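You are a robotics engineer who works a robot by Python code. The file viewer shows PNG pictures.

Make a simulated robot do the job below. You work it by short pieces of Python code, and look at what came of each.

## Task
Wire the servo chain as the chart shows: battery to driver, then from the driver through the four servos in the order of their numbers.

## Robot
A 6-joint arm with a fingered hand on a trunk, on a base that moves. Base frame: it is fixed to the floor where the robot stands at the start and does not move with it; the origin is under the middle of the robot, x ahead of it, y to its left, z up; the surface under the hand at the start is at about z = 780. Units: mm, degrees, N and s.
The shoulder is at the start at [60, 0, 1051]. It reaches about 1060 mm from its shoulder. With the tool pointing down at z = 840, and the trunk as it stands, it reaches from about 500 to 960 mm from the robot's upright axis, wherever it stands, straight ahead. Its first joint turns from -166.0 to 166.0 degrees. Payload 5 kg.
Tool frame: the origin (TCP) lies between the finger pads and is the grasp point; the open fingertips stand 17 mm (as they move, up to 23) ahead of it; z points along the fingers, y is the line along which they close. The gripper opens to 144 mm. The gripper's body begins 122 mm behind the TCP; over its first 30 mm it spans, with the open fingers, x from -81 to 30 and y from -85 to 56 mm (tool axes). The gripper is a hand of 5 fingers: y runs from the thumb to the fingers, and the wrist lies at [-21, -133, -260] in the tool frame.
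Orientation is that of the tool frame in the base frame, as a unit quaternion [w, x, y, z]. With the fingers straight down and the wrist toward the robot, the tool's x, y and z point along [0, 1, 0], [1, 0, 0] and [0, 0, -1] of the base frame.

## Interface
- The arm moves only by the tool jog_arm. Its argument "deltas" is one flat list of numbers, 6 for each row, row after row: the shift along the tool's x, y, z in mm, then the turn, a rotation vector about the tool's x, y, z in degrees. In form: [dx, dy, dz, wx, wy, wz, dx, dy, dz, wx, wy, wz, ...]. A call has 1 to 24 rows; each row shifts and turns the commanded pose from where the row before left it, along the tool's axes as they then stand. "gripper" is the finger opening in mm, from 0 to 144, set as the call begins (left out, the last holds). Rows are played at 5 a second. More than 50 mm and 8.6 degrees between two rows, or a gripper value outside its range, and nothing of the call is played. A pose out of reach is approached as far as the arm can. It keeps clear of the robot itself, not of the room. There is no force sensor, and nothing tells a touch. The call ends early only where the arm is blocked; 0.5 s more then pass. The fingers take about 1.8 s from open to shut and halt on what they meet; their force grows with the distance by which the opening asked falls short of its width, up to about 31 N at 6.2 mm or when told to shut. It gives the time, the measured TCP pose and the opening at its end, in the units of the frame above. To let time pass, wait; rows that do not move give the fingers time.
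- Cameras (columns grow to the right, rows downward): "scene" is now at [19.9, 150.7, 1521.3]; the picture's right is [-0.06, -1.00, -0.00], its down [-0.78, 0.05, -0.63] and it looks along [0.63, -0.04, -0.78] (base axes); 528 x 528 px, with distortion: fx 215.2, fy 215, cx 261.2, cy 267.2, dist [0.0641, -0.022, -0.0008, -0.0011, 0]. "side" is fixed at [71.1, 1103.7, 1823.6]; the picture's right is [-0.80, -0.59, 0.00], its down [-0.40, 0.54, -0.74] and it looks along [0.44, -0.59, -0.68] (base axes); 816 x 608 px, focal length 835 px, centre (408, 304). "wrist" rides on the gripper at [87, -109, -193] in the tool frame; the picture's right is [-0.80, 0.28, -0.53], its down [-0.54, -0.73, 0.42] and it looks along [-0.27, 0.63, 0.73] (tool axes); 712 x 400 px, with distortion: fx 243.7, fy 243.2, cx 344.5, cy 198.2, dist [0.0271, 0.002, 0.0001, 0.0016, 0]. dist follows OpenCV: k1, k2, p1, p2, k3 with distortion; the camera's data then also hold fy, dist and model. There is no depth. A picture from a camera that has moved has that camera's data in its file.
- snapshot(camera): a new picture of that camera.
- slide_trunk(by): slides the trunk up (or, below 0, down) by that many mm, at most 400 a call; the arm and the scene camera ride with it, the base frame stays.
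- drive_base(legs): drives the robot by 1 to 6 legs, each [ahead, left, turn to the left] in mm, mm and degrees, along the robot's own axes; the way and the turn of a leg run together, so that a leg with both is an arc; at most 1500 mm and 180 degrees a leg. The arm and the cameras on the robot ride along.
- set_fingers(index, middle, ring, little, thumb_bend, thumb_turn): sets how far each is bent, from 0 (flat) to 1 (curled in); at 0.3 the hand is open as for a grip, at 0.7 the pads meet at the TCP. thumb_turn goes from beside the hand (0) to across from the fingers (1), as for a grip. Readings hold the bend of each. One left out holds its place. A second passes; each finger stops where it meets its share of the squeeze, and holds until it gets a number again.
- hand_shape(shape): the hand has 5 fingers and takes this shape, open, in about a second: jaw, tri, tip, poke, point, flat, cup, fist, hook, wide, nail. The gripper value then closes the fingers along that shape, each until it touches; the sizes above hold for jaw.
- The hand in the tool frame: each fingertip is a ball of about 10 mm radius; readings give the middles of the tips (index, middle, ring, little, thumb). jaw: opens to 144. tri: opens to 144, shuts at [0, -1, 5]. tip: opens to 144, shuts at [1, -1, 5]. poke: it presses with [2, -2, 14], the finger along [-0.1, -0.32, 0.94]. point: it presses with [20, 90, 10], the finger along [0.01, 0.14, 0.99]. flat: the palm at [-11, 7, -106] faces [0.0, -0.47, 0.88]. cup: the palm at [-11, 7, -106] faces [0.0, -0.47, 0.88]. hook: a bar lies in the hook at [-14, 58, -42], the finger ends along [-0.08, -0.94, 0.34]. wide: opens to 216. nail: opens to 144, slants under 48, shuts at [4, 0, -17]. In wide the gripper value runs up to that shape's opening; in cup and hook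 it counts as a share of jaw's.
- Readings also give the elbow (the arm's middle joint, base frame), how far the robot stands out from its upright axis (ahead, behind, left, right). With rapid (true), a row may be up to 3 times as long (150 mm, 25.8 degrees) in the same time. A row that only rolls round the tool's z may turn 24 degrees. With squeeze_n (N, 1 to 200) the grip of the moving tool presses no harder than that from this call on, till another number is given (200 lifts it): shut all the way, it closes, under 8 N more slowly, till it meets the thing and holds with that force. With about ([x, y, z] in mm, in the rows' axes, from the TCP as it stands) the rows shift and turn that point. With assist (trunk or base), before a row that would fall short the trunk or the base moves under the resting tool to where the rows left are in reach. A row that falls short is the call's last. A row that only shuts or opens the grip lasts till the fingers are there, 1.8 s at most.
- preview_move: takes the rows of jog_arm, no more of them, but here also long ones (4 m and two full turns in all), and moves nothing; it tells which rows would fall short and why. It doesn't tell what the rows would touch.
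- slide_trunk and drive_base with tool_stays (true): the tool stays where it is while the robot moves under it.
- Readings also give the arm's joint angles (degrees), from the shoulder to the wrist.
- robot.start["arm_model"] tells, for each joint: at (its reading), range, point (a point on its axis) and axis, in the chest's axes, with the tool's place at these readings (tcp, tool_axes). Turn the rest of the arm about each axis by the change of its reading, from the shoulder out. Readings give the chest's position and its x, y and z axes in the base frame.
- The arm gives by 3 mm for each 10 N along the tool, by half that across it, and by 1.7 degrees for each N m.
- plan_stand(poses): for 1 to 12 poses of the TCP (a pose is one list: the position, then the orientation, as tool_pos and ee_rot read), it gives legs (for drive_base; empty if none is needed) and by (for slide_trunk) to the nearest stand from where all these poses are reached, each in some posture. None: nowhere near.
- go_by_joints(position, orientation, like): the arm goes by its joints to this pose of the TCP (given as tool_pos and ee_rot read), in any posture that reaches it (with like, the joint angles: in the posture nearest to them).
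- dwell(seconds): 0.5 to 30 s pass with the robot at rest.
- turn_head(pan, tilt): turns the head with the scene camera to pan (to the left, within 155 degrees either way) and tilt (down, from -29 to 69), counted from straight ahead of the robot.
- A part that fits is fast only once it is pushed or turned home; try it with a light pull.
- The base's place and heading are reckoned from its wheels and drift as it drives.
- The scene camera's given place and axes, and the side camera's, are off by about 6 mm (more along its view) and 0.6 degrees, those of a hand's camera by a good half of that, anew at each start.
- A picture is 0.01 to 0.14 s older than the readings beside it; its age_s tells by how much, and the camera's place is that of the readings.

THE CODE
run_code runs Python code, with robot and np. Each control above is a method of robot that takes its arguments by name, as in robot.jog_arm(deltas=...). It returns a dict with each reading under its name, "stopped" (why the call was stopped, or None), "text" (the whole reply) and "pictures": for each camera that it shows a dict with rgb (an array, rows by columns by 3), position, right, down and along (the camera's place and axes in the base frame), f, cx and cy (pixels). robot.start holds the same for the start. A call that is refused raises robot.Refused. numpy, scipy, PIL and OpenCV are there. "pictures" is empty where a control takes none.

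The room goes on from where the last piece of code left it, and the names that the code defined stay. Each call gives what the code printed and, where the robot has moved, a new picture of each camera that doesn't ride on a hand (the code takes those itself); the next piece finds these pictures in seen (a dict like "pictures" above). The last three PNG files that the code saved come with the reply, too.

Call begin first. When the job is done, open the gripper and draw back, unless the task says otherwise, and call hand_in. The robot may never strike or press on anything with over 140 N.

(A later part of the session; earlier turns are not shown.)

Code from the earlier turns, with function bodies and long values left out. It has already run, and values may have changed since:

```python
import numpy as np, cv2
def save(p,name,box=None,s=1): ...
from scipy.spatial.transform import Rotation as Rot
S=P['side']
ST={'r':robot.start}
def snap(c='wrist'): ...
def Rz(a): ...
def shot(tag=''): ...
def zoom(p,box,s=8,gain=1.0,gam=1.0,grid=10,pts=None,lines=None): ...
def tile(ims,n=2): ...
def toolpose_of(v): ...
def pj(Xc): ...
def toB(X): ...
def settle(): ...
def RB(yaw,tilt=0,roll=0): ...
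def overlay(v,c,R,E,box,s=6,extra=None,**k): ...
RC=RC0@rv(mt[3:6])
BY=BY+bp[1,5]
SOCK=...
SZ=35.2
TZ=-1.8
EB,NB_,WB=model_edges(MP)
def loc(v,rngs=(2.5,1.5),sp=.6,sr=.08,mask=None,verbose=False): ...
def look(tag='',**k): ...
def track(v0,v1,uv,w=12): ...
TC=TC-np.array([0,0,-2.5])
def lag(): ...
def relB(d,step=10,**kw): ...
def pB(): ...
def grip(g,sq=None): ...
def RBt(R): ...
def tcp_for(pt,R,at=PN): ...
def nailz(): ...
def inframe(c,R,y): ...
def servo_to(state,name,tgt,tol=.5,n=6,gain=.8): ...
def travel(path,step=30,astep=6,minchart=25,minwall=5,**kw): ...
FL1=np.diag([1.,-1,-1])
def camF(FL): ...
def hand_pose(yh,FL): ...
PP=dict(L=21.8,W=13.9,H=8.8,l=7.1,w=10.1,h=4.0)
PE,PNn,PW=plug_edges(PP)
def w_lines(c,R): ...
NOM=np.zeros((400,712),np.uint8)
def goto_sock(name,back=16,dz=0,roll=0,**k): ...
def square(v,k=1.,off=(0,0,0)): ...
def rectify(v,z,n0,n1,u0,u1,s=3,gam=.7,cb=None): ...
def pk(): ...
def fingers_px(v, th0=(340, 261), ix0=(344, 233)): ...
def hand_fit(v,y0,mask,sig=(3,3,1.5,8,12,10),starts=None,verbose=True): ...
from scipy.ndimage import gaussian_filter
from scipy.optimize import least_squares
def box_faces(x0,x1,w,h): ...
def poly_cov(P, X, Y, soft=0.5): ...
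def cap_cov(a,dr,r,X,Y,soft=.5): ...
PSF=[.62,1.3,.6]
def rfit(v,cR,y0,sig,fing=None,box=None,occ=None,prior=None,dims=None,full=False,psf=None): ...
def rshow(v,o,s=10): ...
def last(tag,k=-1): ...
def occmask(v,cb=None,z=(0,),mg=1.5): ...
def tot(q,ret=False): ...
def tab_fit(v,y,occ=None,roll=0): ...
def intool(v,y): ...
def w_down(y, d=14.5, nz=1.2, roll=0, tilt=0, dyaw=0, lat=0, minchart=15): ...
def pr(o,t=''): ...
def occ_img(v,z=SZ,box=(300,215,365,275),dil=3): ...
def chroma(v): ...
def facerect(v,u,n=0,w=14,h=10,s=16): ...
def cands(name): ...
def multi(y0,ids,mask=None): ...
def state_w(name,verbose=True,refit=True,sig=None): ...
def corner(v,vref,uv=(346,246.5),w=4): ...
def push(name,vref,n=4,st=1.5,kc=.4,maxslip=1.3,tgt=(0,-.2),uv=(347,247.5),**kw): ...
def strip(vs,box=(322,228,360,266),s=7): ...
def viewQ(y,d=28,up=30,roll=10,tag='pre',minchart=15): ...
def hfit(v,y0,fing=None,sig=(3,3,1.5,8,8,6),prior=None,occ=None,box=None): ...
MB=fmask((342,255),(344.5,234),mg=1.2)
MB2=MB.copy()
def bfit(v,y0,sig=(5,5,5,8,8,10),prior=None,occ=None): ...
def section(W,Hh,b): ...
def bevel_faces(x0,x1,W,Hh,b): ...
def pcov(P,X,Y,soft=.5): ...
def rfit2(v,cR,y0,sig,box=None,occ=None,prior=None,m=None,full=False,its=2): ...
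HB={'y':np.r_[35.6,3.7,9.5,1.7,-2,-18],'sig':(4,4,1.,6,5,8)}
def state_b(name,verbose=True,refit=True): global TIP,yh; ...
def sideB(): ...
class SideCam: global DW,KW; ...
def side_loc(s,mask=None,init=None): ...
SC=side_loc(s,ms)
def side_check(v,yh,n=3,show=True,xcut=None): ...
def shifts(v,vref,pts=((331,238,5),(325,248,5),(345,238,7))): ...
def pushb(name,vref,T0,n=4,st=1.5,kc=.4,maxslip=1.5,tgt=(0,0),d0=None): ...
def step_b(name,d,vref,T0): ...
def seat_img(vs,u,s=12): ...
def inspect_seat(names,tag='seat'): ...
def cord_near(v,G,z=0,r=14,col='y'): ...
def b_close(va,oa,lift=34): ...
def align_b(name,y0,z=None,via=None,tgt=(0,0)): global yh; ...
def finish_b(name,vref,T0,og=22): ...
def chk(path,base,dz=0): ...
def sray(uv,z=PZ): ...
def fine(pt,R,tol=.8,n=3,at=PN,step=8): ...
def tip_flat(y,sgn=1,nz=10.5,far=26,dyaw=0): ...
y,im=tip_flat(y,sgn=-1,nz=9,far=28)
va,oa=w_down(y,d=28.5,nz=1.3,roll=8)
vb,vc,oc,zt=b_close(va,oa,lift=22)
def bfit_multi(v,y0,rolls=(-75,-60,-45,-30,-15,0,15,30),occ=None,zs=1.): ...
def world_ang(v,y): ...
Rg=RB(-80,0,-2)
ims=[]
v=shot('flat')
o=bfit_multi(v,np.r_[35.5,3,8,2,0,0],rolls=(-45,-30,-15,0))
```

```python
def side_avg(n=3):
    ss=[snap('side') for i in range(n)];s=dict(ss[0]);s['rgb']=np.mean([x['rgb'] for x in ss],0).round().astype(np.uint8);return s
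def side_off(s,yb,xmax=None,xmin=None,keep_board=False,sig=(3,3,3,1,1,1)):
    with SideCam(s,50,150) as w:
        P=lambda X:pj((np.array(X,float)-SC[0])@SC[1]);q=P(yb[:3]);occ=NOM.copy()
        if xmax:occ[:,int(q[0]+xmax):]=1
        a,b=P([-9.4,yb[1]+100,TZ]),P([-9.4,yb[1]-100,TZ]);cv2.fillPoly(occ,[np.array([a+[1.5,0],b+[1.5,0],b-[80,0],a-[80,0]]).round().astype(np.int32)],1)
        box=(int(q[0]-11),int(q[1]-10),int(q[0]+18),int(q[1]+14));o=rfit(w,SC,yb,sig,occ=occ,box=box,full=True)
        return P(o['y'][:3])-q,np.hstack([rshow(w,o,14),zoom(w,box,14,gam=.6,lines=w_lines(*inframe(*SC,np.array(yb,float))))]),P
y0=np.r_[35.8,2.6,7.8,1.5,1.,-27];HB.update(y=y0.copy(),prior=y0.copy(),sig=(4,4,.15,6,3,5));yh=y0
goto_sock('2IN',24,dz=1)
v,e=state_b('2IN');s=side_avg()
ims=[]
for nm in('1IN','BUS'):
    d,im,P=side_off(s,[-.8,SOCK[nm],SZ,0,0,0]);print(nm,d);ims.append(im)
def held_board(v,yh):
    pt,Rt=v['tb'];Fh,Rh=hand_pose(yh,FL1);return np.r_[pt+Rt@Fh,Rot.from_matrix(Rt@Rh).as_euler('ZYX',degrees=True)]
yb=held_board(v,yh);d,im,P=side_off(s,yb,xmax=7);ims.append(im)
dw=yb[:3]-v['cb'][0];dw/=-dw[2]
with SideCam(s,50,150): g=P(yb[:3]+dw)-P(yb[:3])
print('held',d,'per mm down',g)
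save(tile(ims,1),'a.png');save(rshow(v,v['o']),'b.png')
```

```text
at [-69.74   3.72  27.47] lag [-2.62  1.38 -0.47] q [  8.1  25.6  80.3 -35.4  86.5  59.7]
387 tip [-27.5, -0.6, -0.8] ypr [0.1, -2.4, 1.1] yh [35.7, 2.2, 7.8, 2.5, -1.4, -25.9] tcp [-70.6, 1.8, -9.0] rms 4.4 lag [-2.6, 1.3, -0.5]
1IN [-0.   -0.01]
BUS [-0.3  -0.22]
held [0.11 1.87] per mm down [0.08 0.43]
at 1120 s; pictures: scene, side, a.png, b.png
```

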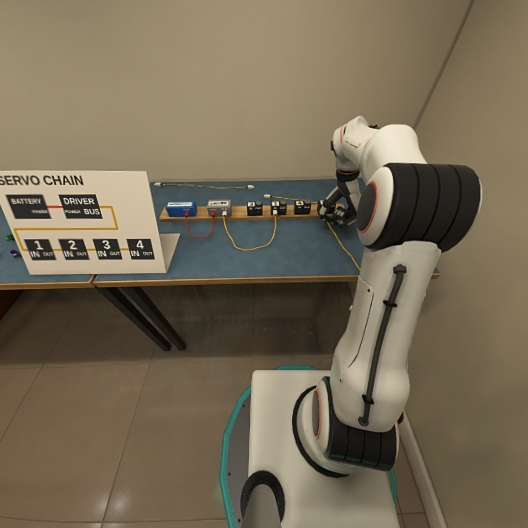

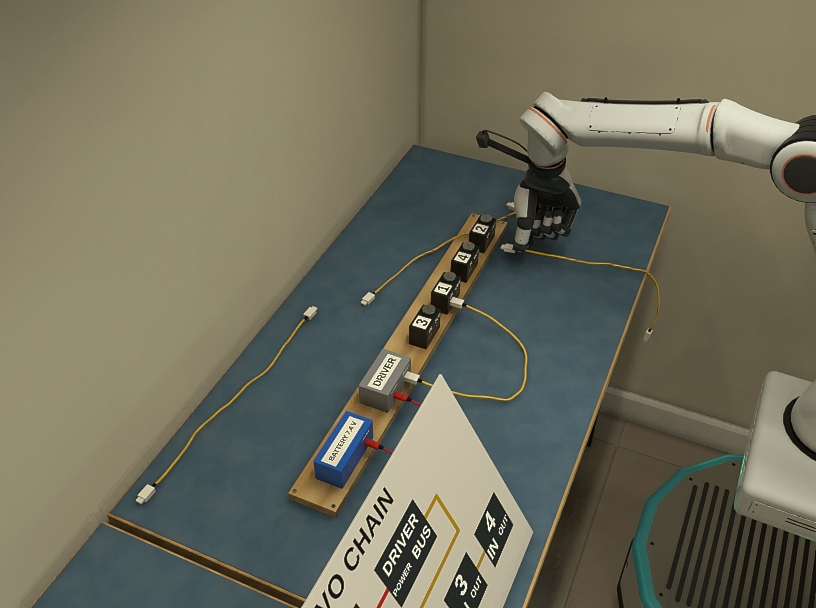

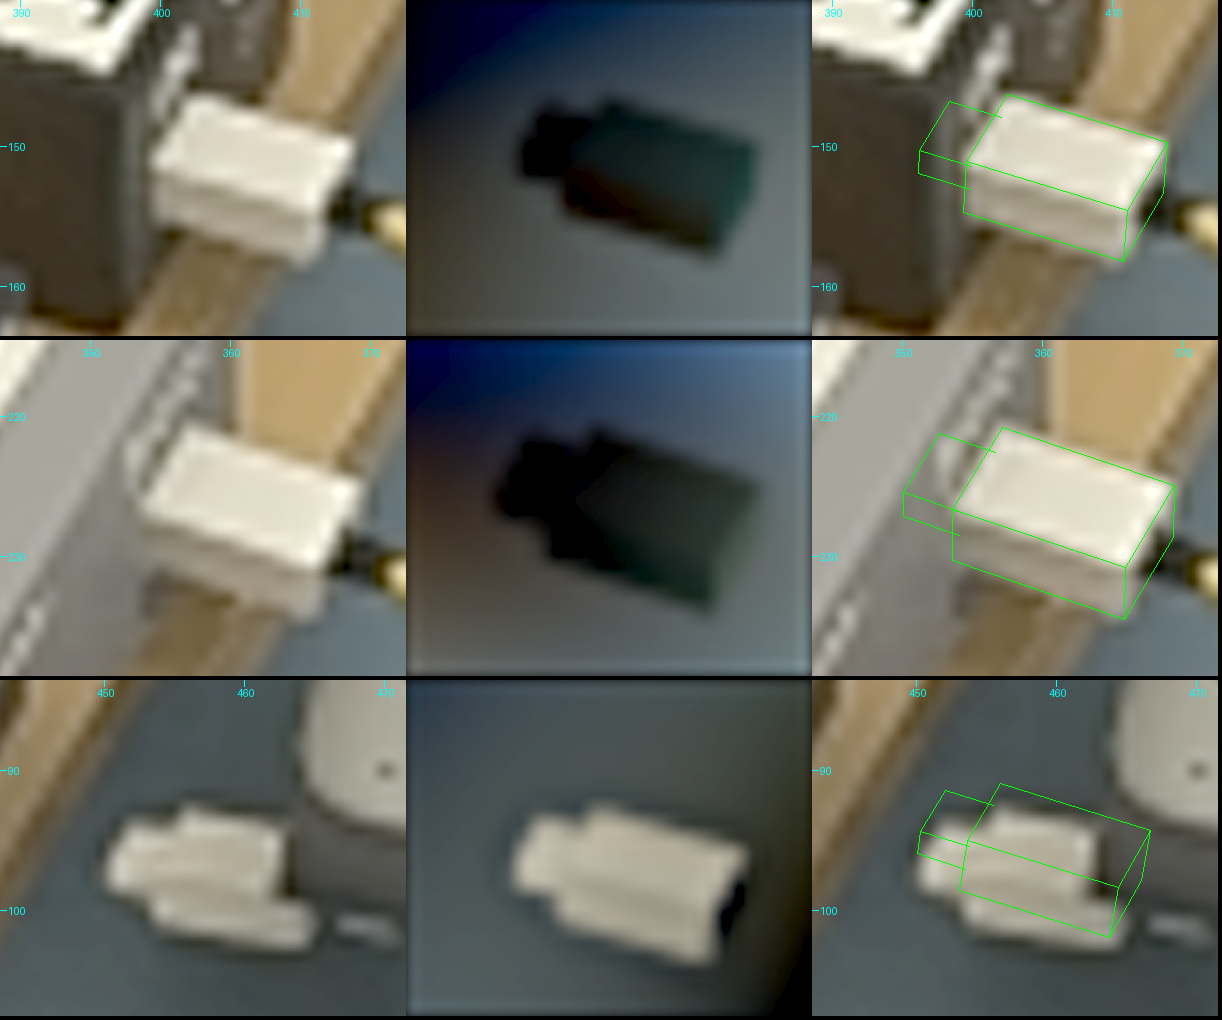

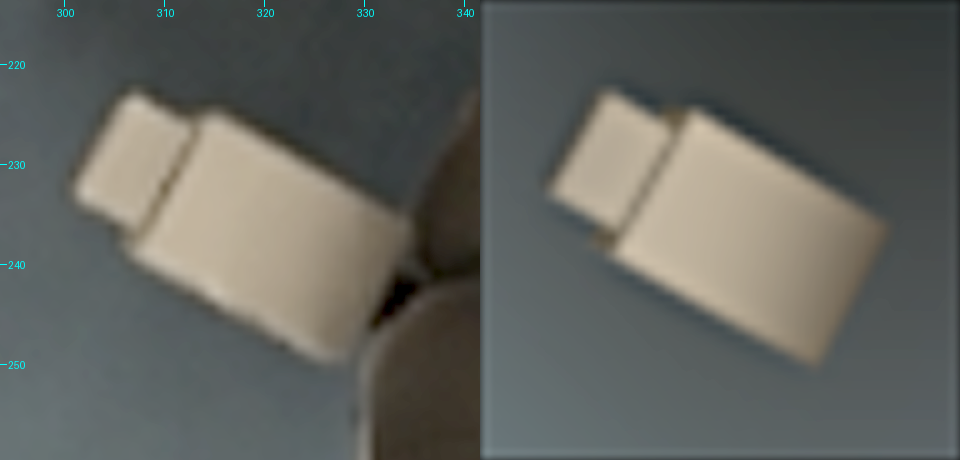

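```python
def mkres(rgb,cR,box,occ,K=None,psf=None):
    c,R=cR;psf=psf or PSF;x0,y0_,x1,y1=box;I=rgb[y0_:y1,x0:x1].astype(float).reshape(-1,3);X,Y=np.meshgrid(np.arange(x0-.25,x1-.5,.5),np.arange(y0_-.25,y1-.5,.5))
    Xp,Yp=[a.ravel() for a in np.meshgrid(np.linspace(-1,1,x1-x0),np.linspace(-1,1,y1-y0_))];W=(occ[y0_:y1,x0:x1].ravel()==0)*1.
    FB=box_faces(-PP['L'],0,PP['W'],PP['H']);FN=box_faces(0,PP['l'],PP['w'],PP['h'])[:5]
    PJ=pj if K is None else (lambda Xc:np.stack([K[0]*Xc[...,0]/Xc[...,2]+K[1],K[0]*Xc[...,1]/Xc[...,2]+K[2]],-1))
    st={'w':W.copy()}
    def model(p):
        cc,RR=inframe(c,R,p);out=[]
        for F in ((FB,FN) if cc[0]>0 else (FN,FB)):
            Ls=[poly_cov(PJ((P-cc)@RR),X,Y) for P,n in F if np.dot(n,cc-P.mean(0))>0];tot=np.clip(sum(Ls),0,1);out=[o*(1-tot) for o in out]+Ls
        out=np.array(out);out=out.reshape(len(out),y1-y0_,2,x1-x0,2).mean((2,4));g=gaussian_filter(out,(0,psf[0],psf[0]),mode='nearest');g=g+psf[2]*(g-gaussian_filter(g,(0,psf[1],psf[1]),mode='nearest'))
        L=g.reshape(len(g),-1);pl=L.sum(0);bg=1-pl;B=np.array([bg,bg*Xp,bg*Yp,bg*Xp*Yp,bg*Xp**2,bg*Yp**2,pl,pl*Xp,pl*Yp,pl*Xp*Xp,pl*Xp*Yp]+list(L)).T;w=st['w'][:,None];Bw=B*w
        k=np.linalg.solve(Bw.T@Bw+np.diag(np.r_[[.02]*11,[.1]*len(L)]),Bw.T@(I*w));return B@k
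    def res(p): return ((model(p)-I)*st['w'][:,None]).ravel()
    def rew(p):
        r=np.linalg.norm(model(p)-I,axis=1)/1.73;st['w']=W/np.sqrt(1+(r/8)**2);return np.sqrt((r**2*W).sum()/W.sum())
    def show(p,s): 
        im=(np.clip(model(p),0,255)*(.5+.5*W[:,None])).reshape(y1-y0_,x1-x0,3).astype(np.uint8);cc,RR=inframe(c,R,p)
        L=[PJ((np.array([a,b])-cc)@RR) for (a,b),nn in zip(PE,PNn) if (nn@(cc-(a+b)/2)).max()>0]
        return np.hstack([zoom(rgb,box,s,gam=.6,lines=L),zoom(im,(0,0,x1-x0,y1-y0_),s,gam=.6,grid=0)])
    return res,rew,show
KS=(S['f'],S['cx'],S['cy'])
def sP(X): Xc=(np.array(X,float)-SC[0])@SC[1];return np.stack([KS[0]*Xc[...,0]/Xc[...,2]+KS[1],KS[0]*Xc[...,1]/Xc[...,2]+KS[2]],-1)
def joint(v,s,y0,xmax=6.5,prior=None,sig=(4,4,4,6,8,5),piv=(7.,1.5),extra=None):
    pt,Rt=v['tb'];A=Rt@FL1;cS=(A.T@(SC[0]-pt),A.T@SC[1]);yb=held_board(v,y0);q=sP(yb[:3]);occ=np.zeros(s['rgb'].shape[:2],np.uint8);occ[:,int(q[0]+xmax):]=1
    a,b=sP([-9.4,yb[1]+100,TZ]),sP([-9.4,yb[1]-100,TZ]);cv2.fillPoly(occ,[np.array([a+[1.5,0],b+[1.5,0],b-[80,0],a-[80,0]]).round().astype(np.int32)],1)
    if extra:extra(occ)
    r1=mkres(v['rgb'],camF(FL1),(294,214,342,260),MB2|occ_img(v,box=(290,210,350,265)));r2=mkres(s['rgb'],cS,(int(q[0]-10),int(q[1]-8),int(q[0]+xmax+2),int(q[1]+11)),occ,KS)
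    prior=np.array(y0 if prior is None else prior,float);sc=np.r_[1,1,1,4,4,4.];p=np.array(y0,float)
    def f(z):
        p=z*sc;return np.r_[r1[0](p)/45,r2[0](p)/25,(p-prior)/sig,(p[2]+25*np.sin(np.radians(p[4]))-piv[0])/piv[1]]
    def jac(z): f0=f(z);return np.array([(f(z+np.eye(6)[i]*.05)-f0)/.05 for i in range(6)]).T
    for it in range(2):
        o=least_squares(f,p/sc,jac,max_nfev=20,xtol=1e-4,ftol=1e-4);p=o.x*sc;rm=(r1[1](p),r2[1](p))
    print('joint',np.round(p,1).tolist(),'sd',np.round(np.sqrt(np.diag(np.linalg.inv(o.jac.T@o.jac)))*sc,1).tolist(),'rms',np.round(rm,1),'pivot z %.1f'%(p[2]+25*np.sin(np.radians(p[4]))))
    return p,tile([r1[2](p,9),r2[2](p,20)],1)
yj,im=joint(v,s,np.r_[34.5,.5,4.5,2,4,-26]);save(im,'a.png');print(held_board(v,yj))
print(toB(toolpose_of(v)[0]),v['tb'][0])
```

```text
joint [34.6, 0.0, 3.9, 0.4, 3.1, -25.1] sd [0.1, 0.1, 0.2, 0.9, 1.3, 1.3] rms [5.  7.3] pivot z 5.2
[-36.01  -0.82  29.65   0.3    2.61   1.9 ]
[-69.48   3.36  26.57] [-70.55   1.8   26.22]
at 1120 s; pictures: a.png
```

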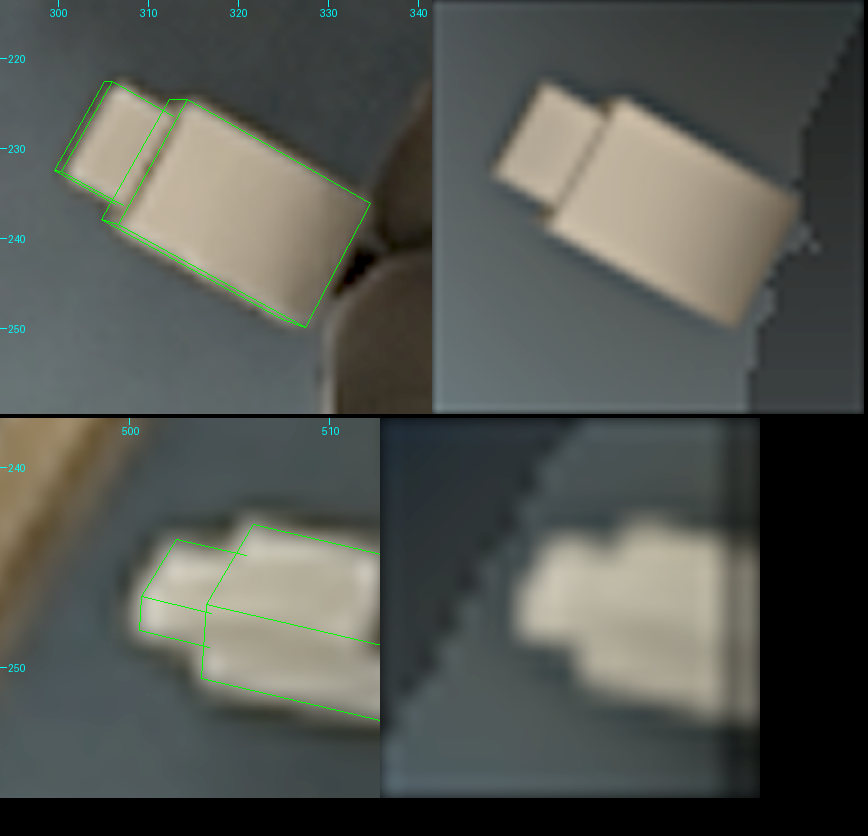

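```python
with SideCam(s,50,150) as w:
    im=overlay(w,*SC,EB,(395,55,470,135),10,gam=.6);im2=zoom(w,(395,55,470,135),10,gam=.6)
save(np.hstack([im,im2]),'a.png')
save(overlay(v,*v['cb'],EB,(130,140,340,400),4,gam=.7),'b.png')
loc(dict(v),mask=MB,verbose=True);loc(dict(v),mask=MB,sp=3,sr=.5,verbose=True)
```

```text
loc 585 med 0.35 [-0.49, -1.13, -0.59, -0.09, 0.15, 0.04] tcp [-70.55, 1.8, 26.22]
loc 561 med 0.21 [5.95, -1.35, -0.03, -0.06, 1.7, 0.1] tcp [-70.07, 1.62, 29.2]
at 1120 s; pictures: a.png, b.png
```

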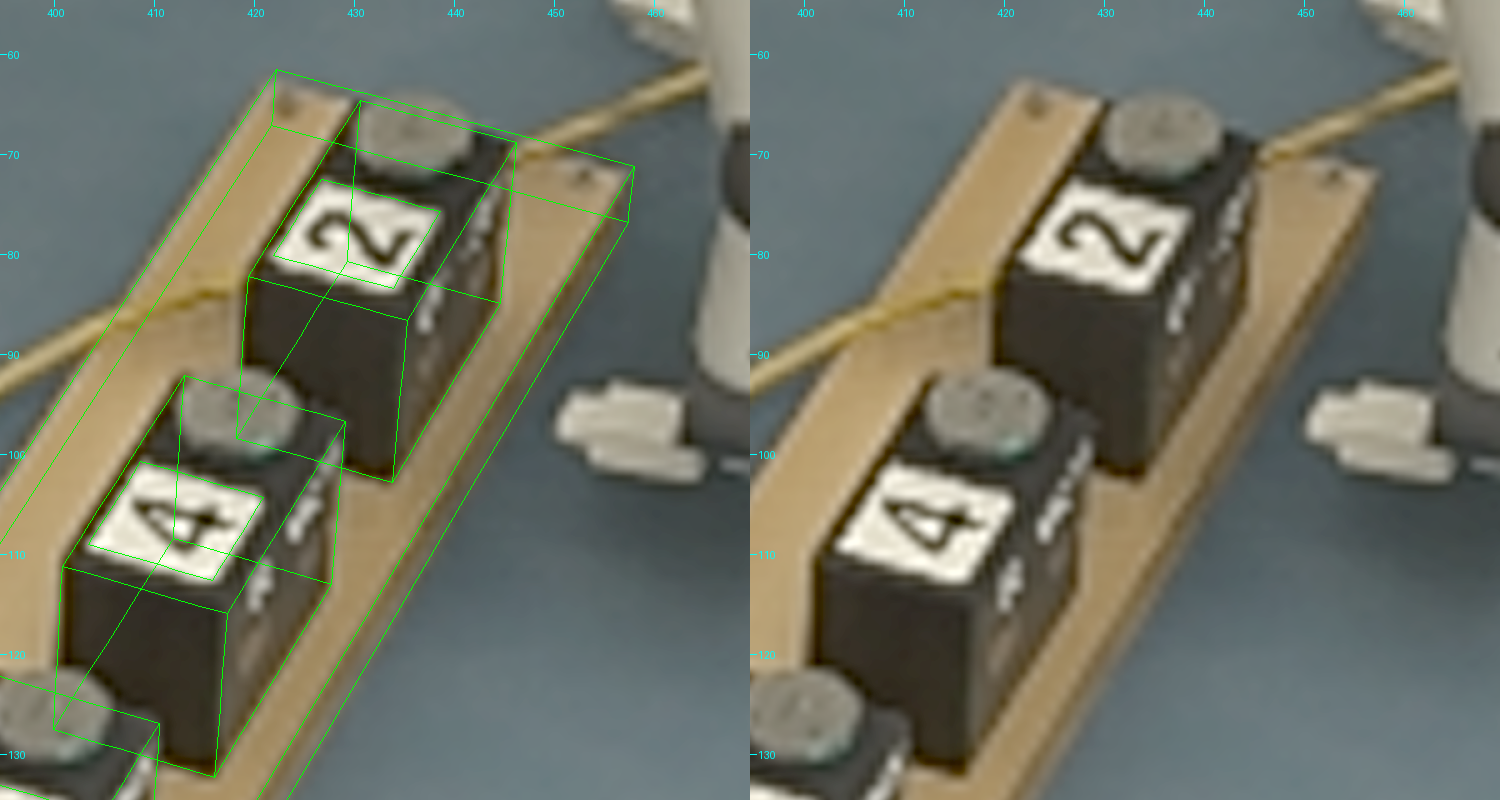

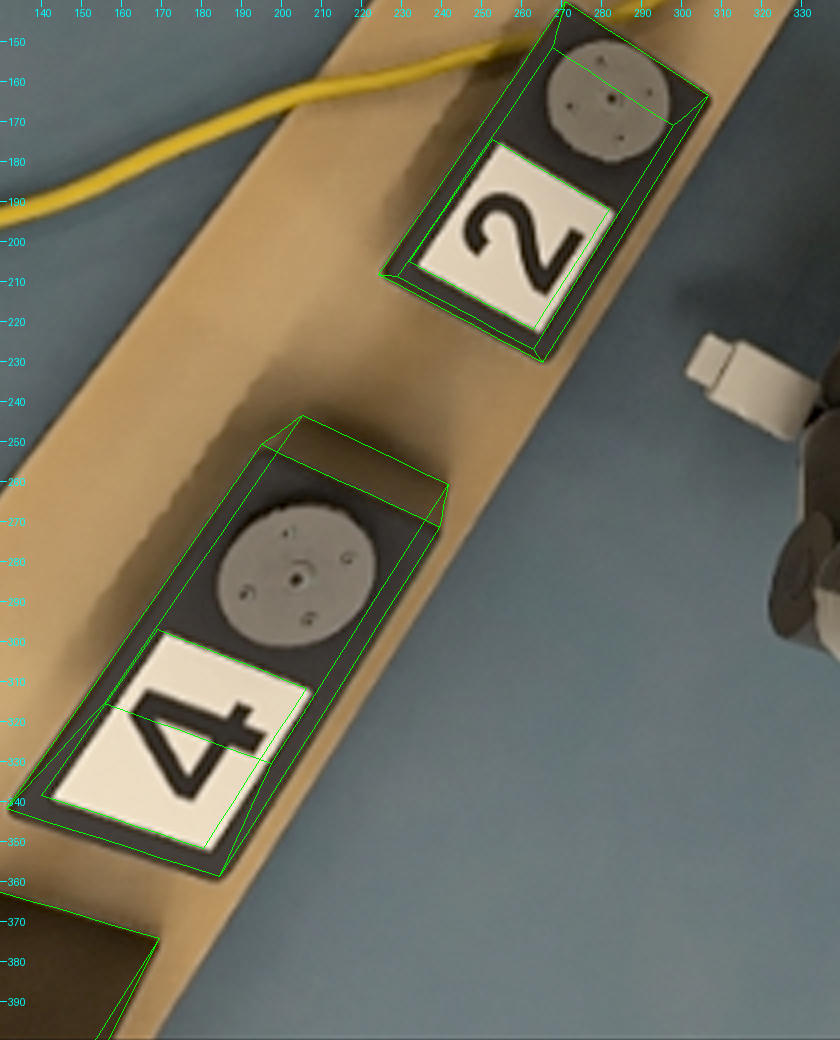

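```python
v2=look('2IN',mask=MB,verbose=True);print(v2.get('age_s'),v.get('age_s'),toB(toolpose_of(v2)[0]),Rot.from_matrix(RBt(toolpose_of(v2)[1])@FL1).as_euler('ZYX',degrees=True),Rot.from_matrix(RBt(toolpose_of(v)[1])@FL1).as_euler('ZYX',degrees=True))
for sp,sr in((1.5,.2),(3,.5),(10,2)):loc(dict(v2),mask=MB,sp=sp,sr=sr,rngs=(3,2,1.5),verbose=True)
print(track(v,v2,(267,200),15),track(v,v2,(180,325),15),ST['r']['joint angles'],v['read']['joint angles'])
save(overlay(v2,*v2['cb'],EB,(0,0,400,400),3,gam=.7),'b.png')
```

```text
loc 589 med 0.36 [-0.47, -1.17, -0.61, -0.09, 0.15, 0.04] tcp [-70.54, 1.81, 26.2]
0.029 0.02 [-69.48   3.41  26.57] [-1.5  -0.13 27.05] [-1.5  -0.14 27.05]
loc 588 med 0.21 [3.98, -1.21, -0.75, -0.08, 1.16, 0.11] tcp [-69.98, 1.71, 27.62]
loc 581 med 0.19 [5.54, -1.07, -0.33, -0.15, 1.59, 0.1] tcp [-70.05, 1.6, 28.74]
loc 576 med 0.22 [5.96, -1.05, -0.21, -0.17, 1.7, 0.1] tcp [-70.07, 1.57, 29.04]
[267.01 199.99] [180.02 325.02] [8.1, 25.6, 0.0, 80.3, -35.4, 86.5, 59.7] [8.1, 25.6, 0.0, 80.3, -35.4, 86.5, 59.7]
at 1120 s; pictures: scene, side, b.png
```

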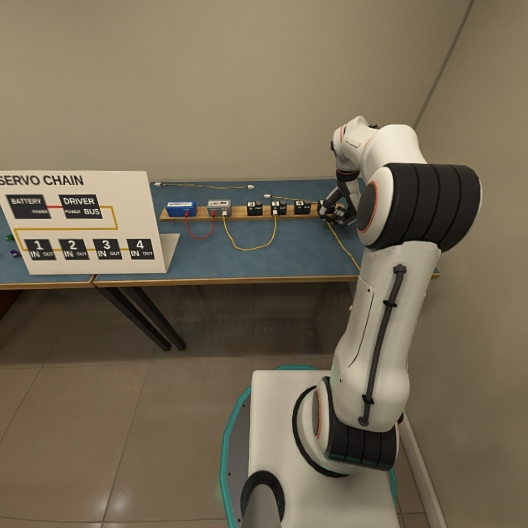

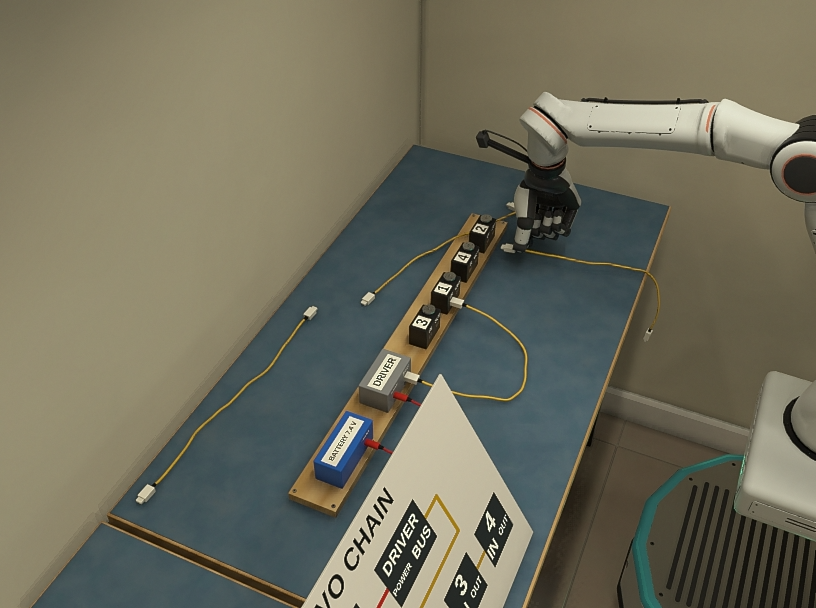

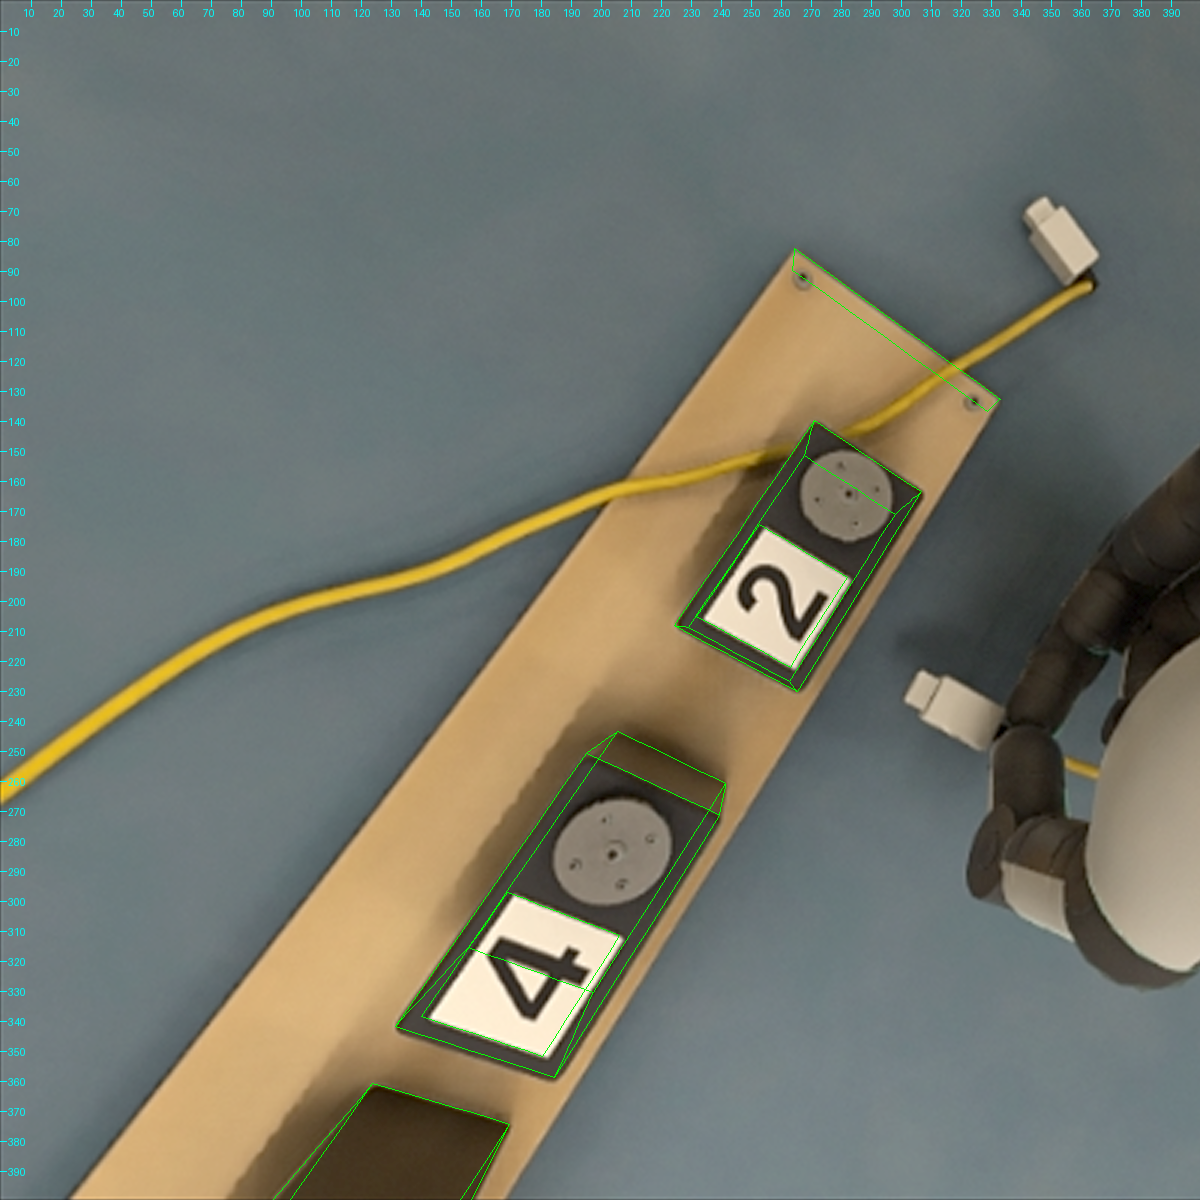

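```python
import inspect
v=look('2IN',mask=MB,verbose=True);s=side_avg()
print(pB(),lag())
from PIL import Image
Image.fromarray(v['rgb']).resize((1424,800),Image.LANCZOS).save('w.png')
Image.fromarray(s['rgb']).save('s.png')
```

```text
loc 589 med 0.35 [-0.46, -1.13, -0.61, -0.1, 0.15, 0.04] tcp [-70.54, 1.8, 26.2]
[-69.76   3.62  27.47] [-2.64  1.28 -0.47]
at 1121 s; pictures: scene, side, w.png, s.png
```

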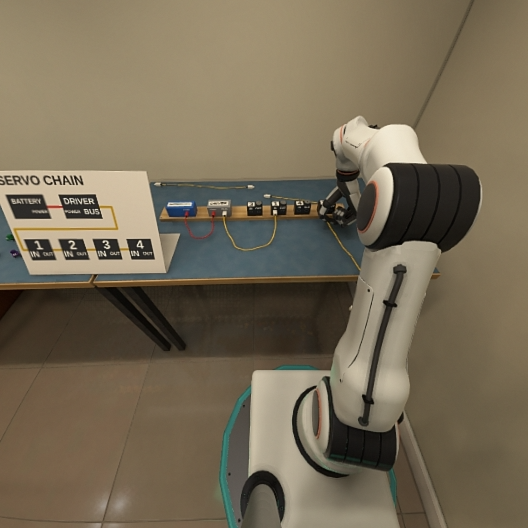

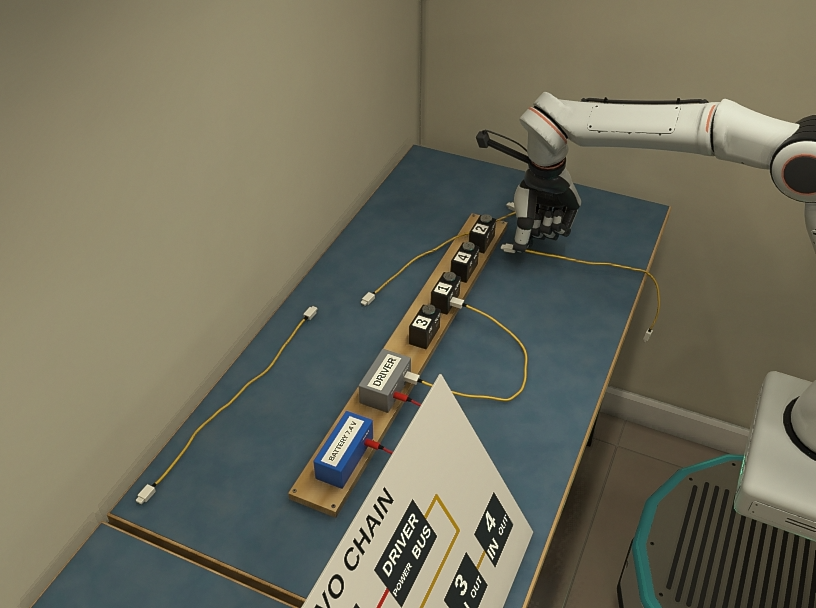

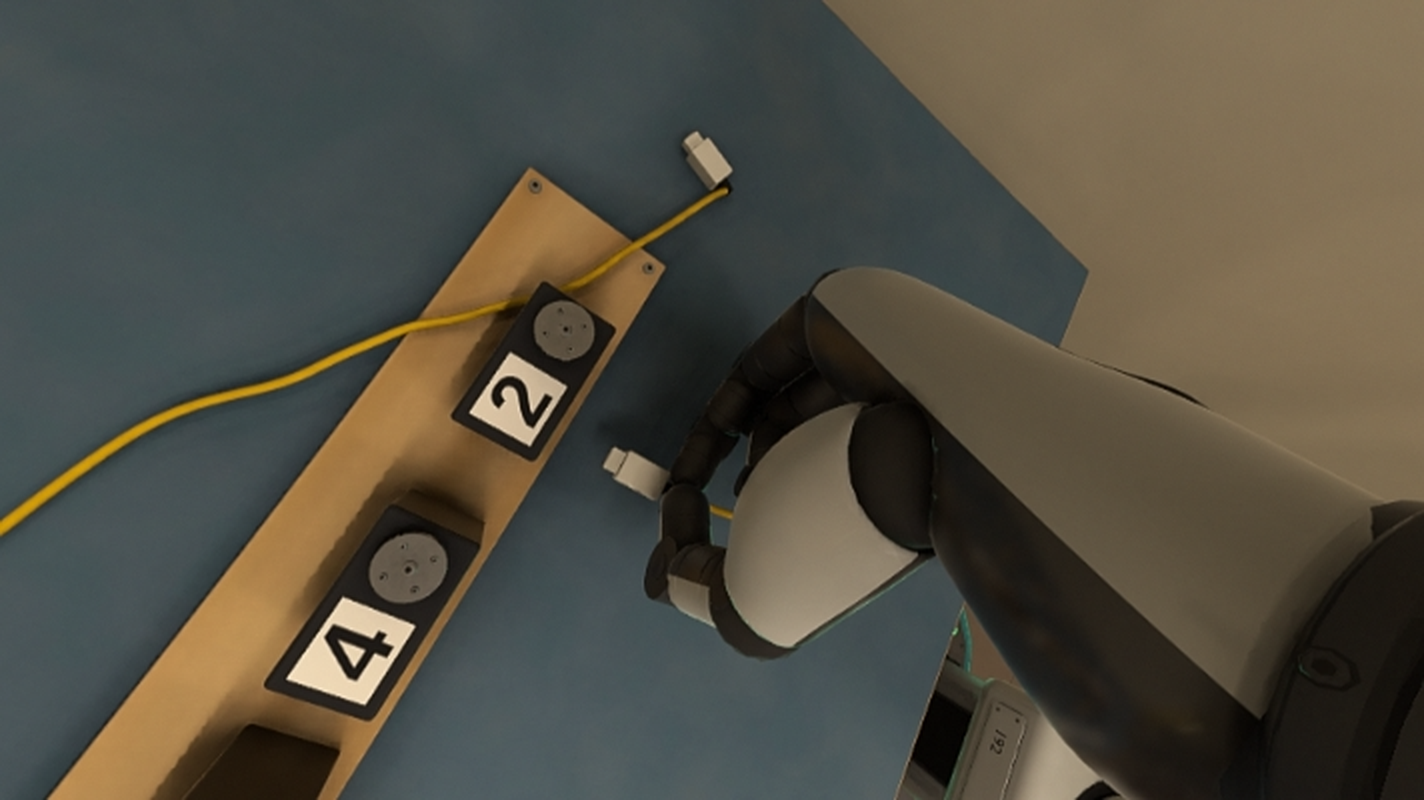

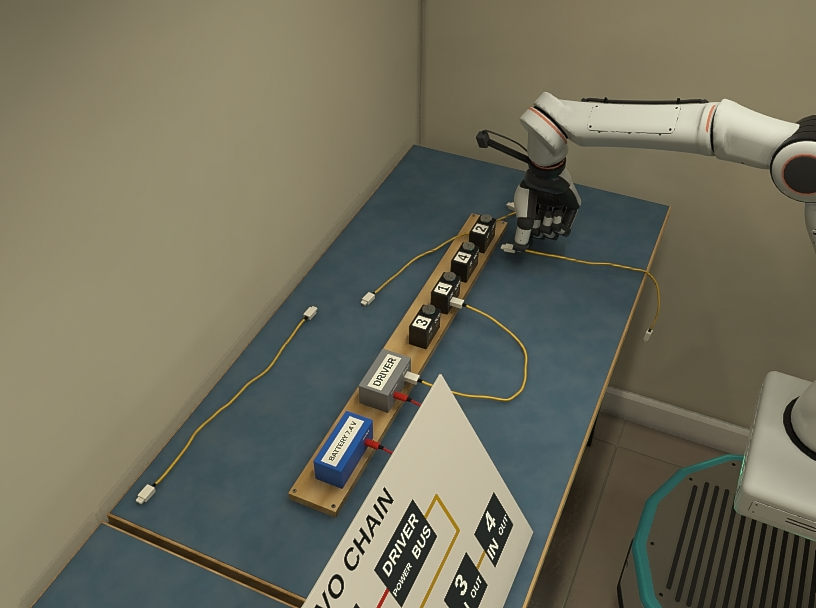

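```python
import copy
ims=[]
for kw in [dict(),dict(sp=3,sr=.6,rngs=(4,2.5,1.5)),dict(sp=4,sr=.08,rngs=(4,2.5,1.5))]:
    w=dict(v);loc(w,mask=MB,verbose=True,**kw)
    c,R=w['cb'];ims.append(overlay(w,c,R,EB,(120,70,350,380),3.5,gam=.6))
    print(np.round(Rot.from_matrix(w['tb'][1]@(Rz(BY).T@toolpose_of(v)[1]).T).as_rotvec(degrees=True),2))
save(tile(ims,3),'a.png')
print(TC,RC)
print(v.keys())
```

```text
loc 589 med 0.35 [-0.46, -1.13, -0.61, -0.1, 0.15, 0.04] tcp [-70.54, 1.8, 26.2]
[-0.1   0.15  0.04]
loc 579 med 0.19 [5.67, -1.0, -0.29, -0.16, 1.62, 0.09] tcp [-70.06, 1.58, 28.83]
[-0.16  1.62  0.09]
loc 599 med 0.40 [-0.63, -1.31, -0.79, -0.05, 0.11, 0.04] tcp [-70.55, 1.81, 25.96]
[-0.05  0.11  0.04]
[  86.51 -108.44 -194.07] [[-0.79 -0.54 -0.27]
 [ 0.28 -0.73  0.63]
 [-0.54  0.42  0.73]]
dict_keys(['position', 'right', 'down', 'along', 'f', 'cx', 'cy', 'fy', 'dist', 'model', 'age_s', 'rgb', 'tool', 'read', 'tag', 'id', 'spl', 'cb', 'tb'])
at 1121 s; pictures: none, as the robot has not moved
```

View /a.png

```text
The path /a.png does not exist. Please provide a valid path.
```

```python
import os;print(os.getcwd())
save(tile(ims[:2],2),'b.png')
```

```text
/workdir/runs/start0
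at 1121 s; pictures: b.png
```

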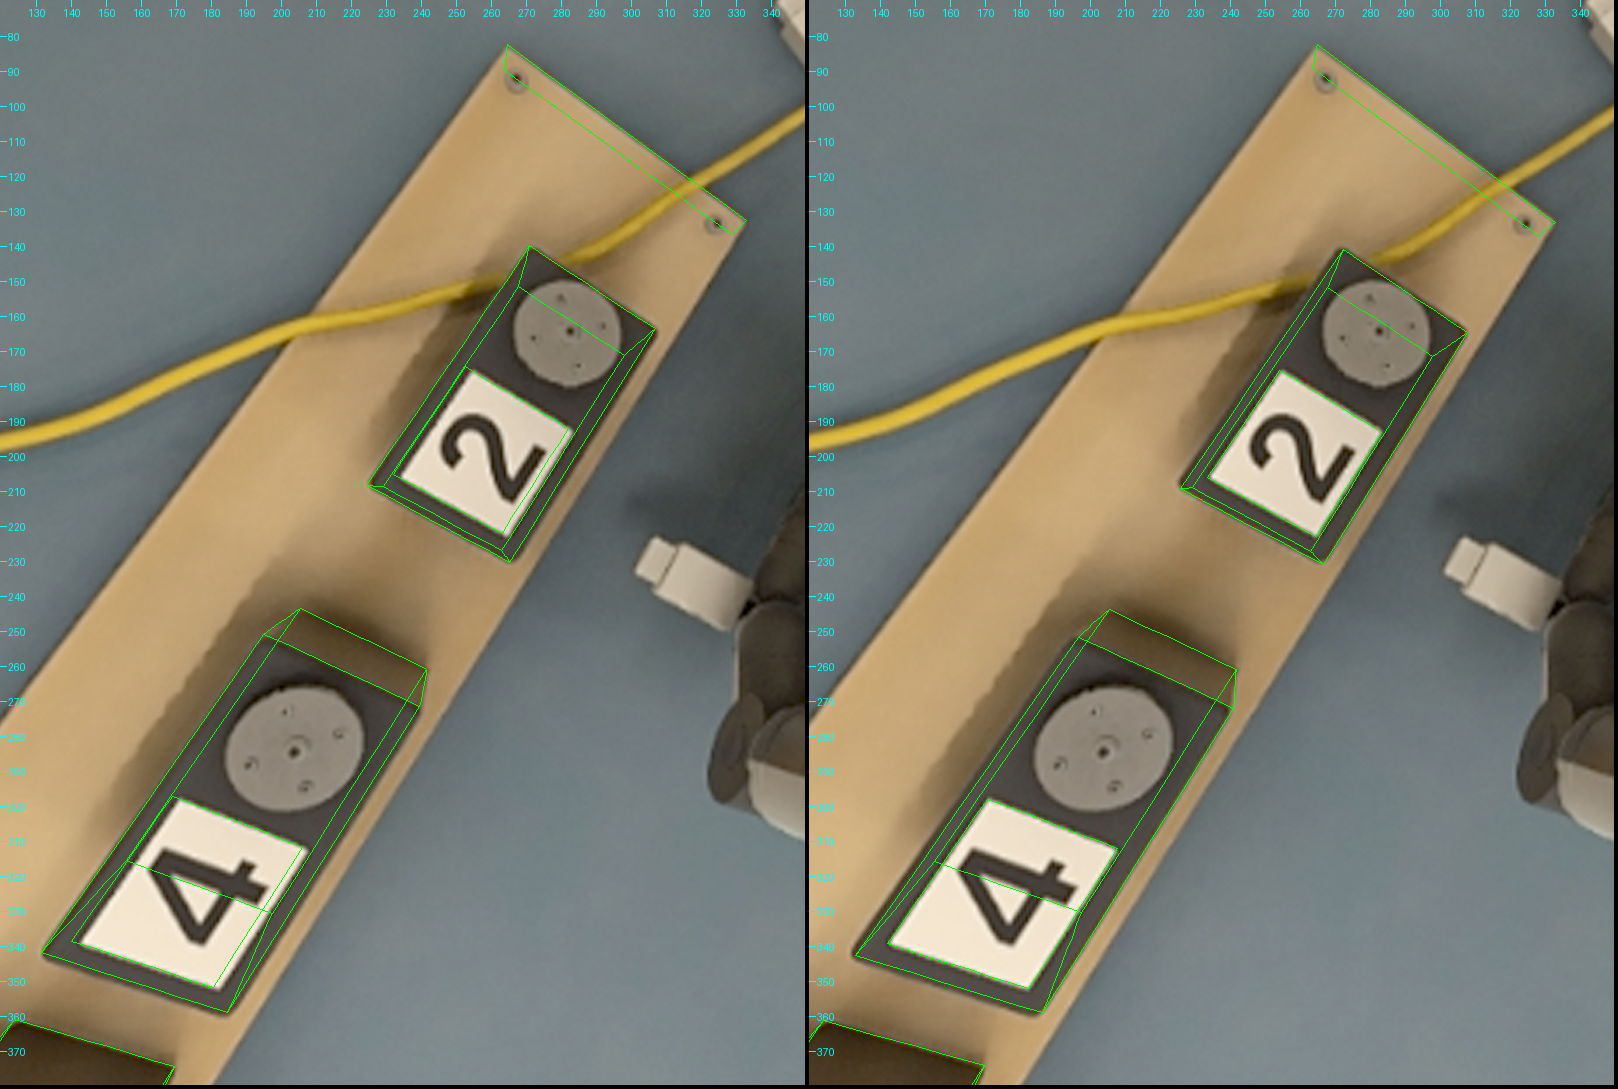

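```python
ims=[]
y0=np.array([34.6,0.0,3.9,0.4,3.1,-25.1])
for kw in [dict(),dict(sp=3,sr=.6,rngs=(4,2.5,1.5))]:
    w=dict(v);loc(w,mask=MB,verbose=True,**kw)
    for piv in [(7.,1.5),(7.,10)]:
        yj,im=joint(w,s,y0,piv=piv);print('  board',np.round(held_board(w,yj),1))
    ims.append(im)
save(tile(ims,2),'b.png')
```

```text
loc 589 med 0.35 [-0.46, -1.13, -0.61, -0.1, 0.15, 0.04] tcp [-70.54, 1.8, 26.2]
joint [34.6, -0.0, 3.9, 0.2, 3.4, -25.1] sd [0.1, 0.1, 0.2, 0.9, 1.3, 1.2] rms [5.2 7.1] pivot z 5.3
  board [-36.   -0.8  29.6   0.2   2.9   1.9]
joint [34.6, 0.0, 3.9, 0.7, 2.3, -25.0] sd [0.1, 0.1, 0.2, 0.9, 1.4, 1.2] rms [5.  7.3] pivot z 4.9
  board [-36.   -0.8  29.7   0.3   1.8   2. ]
loc 579 med 0.19 [5.67, -1.0, -0.29, -0.16, 1.62, 0.09] tcp [-70.06, 1.58, 28.83]
joint [34.2, -1.0, 2.1, 0.5, 2.7, -24.4] sd [0.1, 0.1, 0.2, 0.8, 1.1, 1.2] rms [5.2 7.2] pivot z 3.3
  board [-35.9  -1.1  29.4   0.3   3.7   2.5]
joint [34.2, -1.0, 2.2, 1.2, 1.4, -24.1] sd [0.1, 0.1, 0.2, 0.9, 1.3, 1.2] rms [5.  7.3] pivot z 2.8
  board [-35.9  -1.1  29.4   0.3   2.1   2.8]
at 1121 s; pictures: b.png
```

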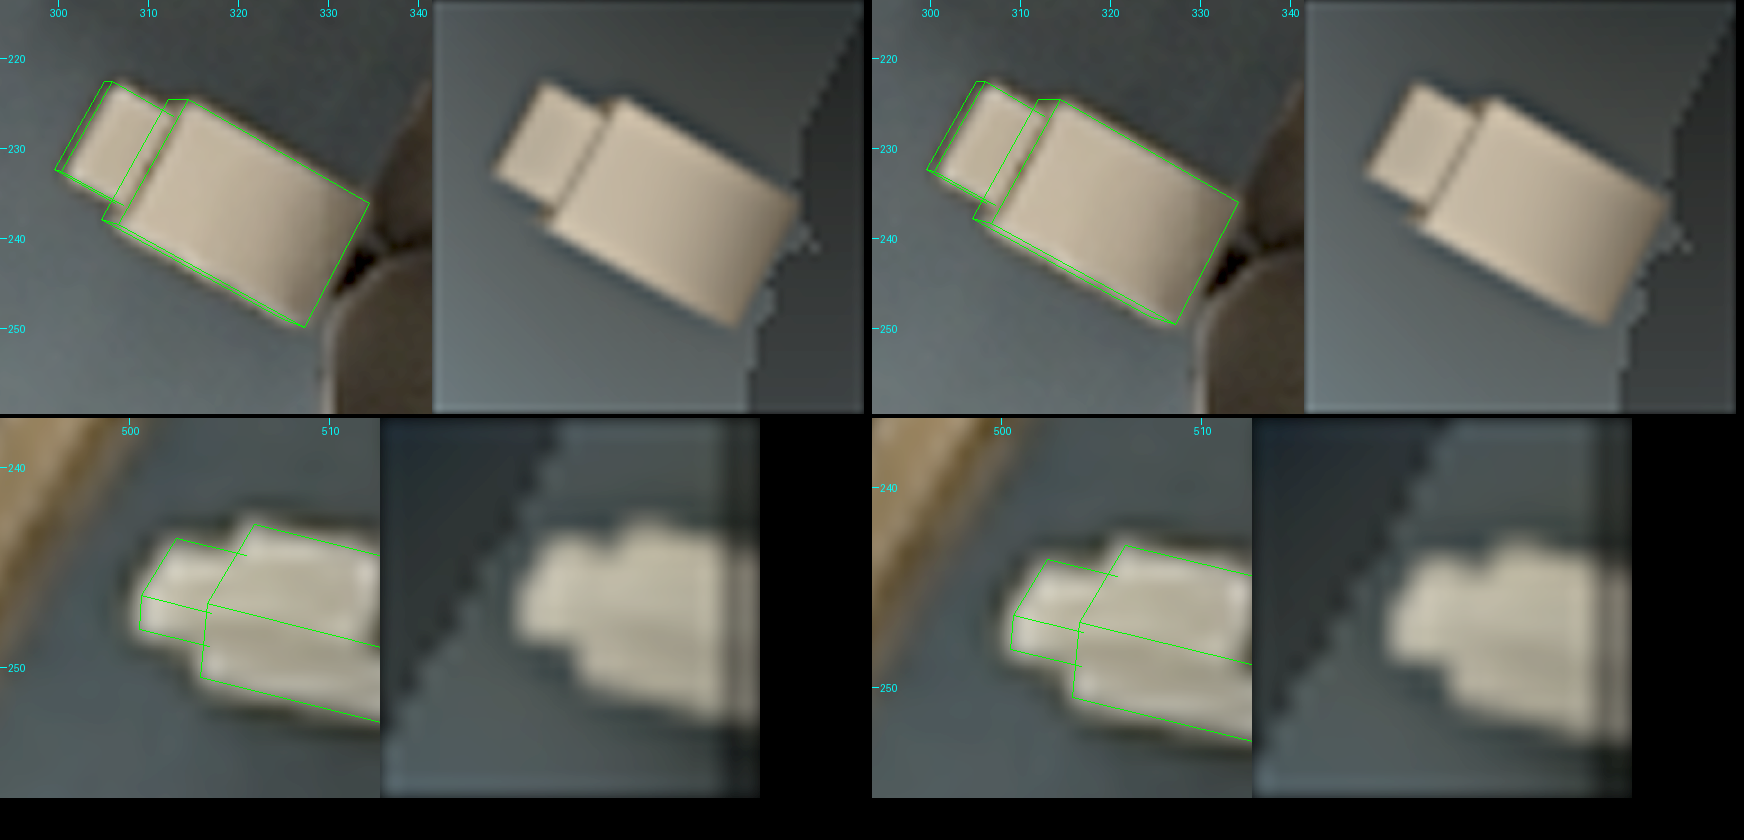

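```python
yj=np.array([34.6,0.0,3.9,0.4,2.8,-25.1])
HB.update(y=yj.copy(),prior=yj.copy(),sig=(3,3,.1,5,1,3))
v,e=state_b('2IN')
square(v,off=(0,0,0))
v,e=servo_to(state_b,'2IN',[-17,0,0],tol=.7,n=3)
s=side_avg();yj,im=joint(v,s,HB['y'],piv=(5.3,2));print(np.round(held_board(v,yj),1))
save(im,'b.png');save(zoom(s,(470,205,550,275),12,gam=.7),'c.png')
```

```text
390 tip [-28.7, -0.9, -5.7] ypr [0.0, 1.4, 2.5] yh [34.5, -0.0, 3.9, 0.7, 1.9, -24.5] tcp [-70.6, 1.8, -9.0] rms 5.1 lag [-2.6, 1.3, -0.5]
391 tip [-27.8, 0.2, -6.5] ypr [0.0, 0.2, 0.2] yh [34.4, -0.0, 3.9, 0.6, 2.2, -24.4] tcp [-69.5, 2.7, -10.9] rms 4.6 lag [-2.5, 1.4, -0.1]
392 tip [-17.4, 1.1, -0.3] ypr [-0.0, 0.1, -0.1] yh [34.4, -0.0, 3.9, 0.6, 1.9, -24.6] tcp [-59.0, 3.6, -4.7] rms 5.1 lag [-3.2, 3.9, -1.9]
393 tip [-16.6, 0.2, 0.7] ypr [-0.0, 0.2, -0.2] yh [34.4, -0.0, 3.9, 0.6, 2.0, -24.8] tcp [-58.2, 2.7, -3.6] rms 5.5 lag [-0.7, 2.7, -1.2]
394 tip [-16.8, -0.7, -0.3] ypr [0.0, 0.1, -0.1] yh [34.4, -0.0, 3.9, 0.7, 2.0, -24.7] tcp [-58.4, 1.8, -4.6] rms 5.5 lag [-0.8, 1.5, -1.0]
joint [34.5, 0.0, 4.0, 1.3, 1.0, -25.1] sd [0.2, 0.2, 0.3, 1.1, 1.7, 1.2] rms [5.5 7.9] pivot z 4.5
[-24.1  -0.7  35.1   0.2  -1.   -0.6]
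at 1126 s; pictures: scene, side, b.png, c.png
```

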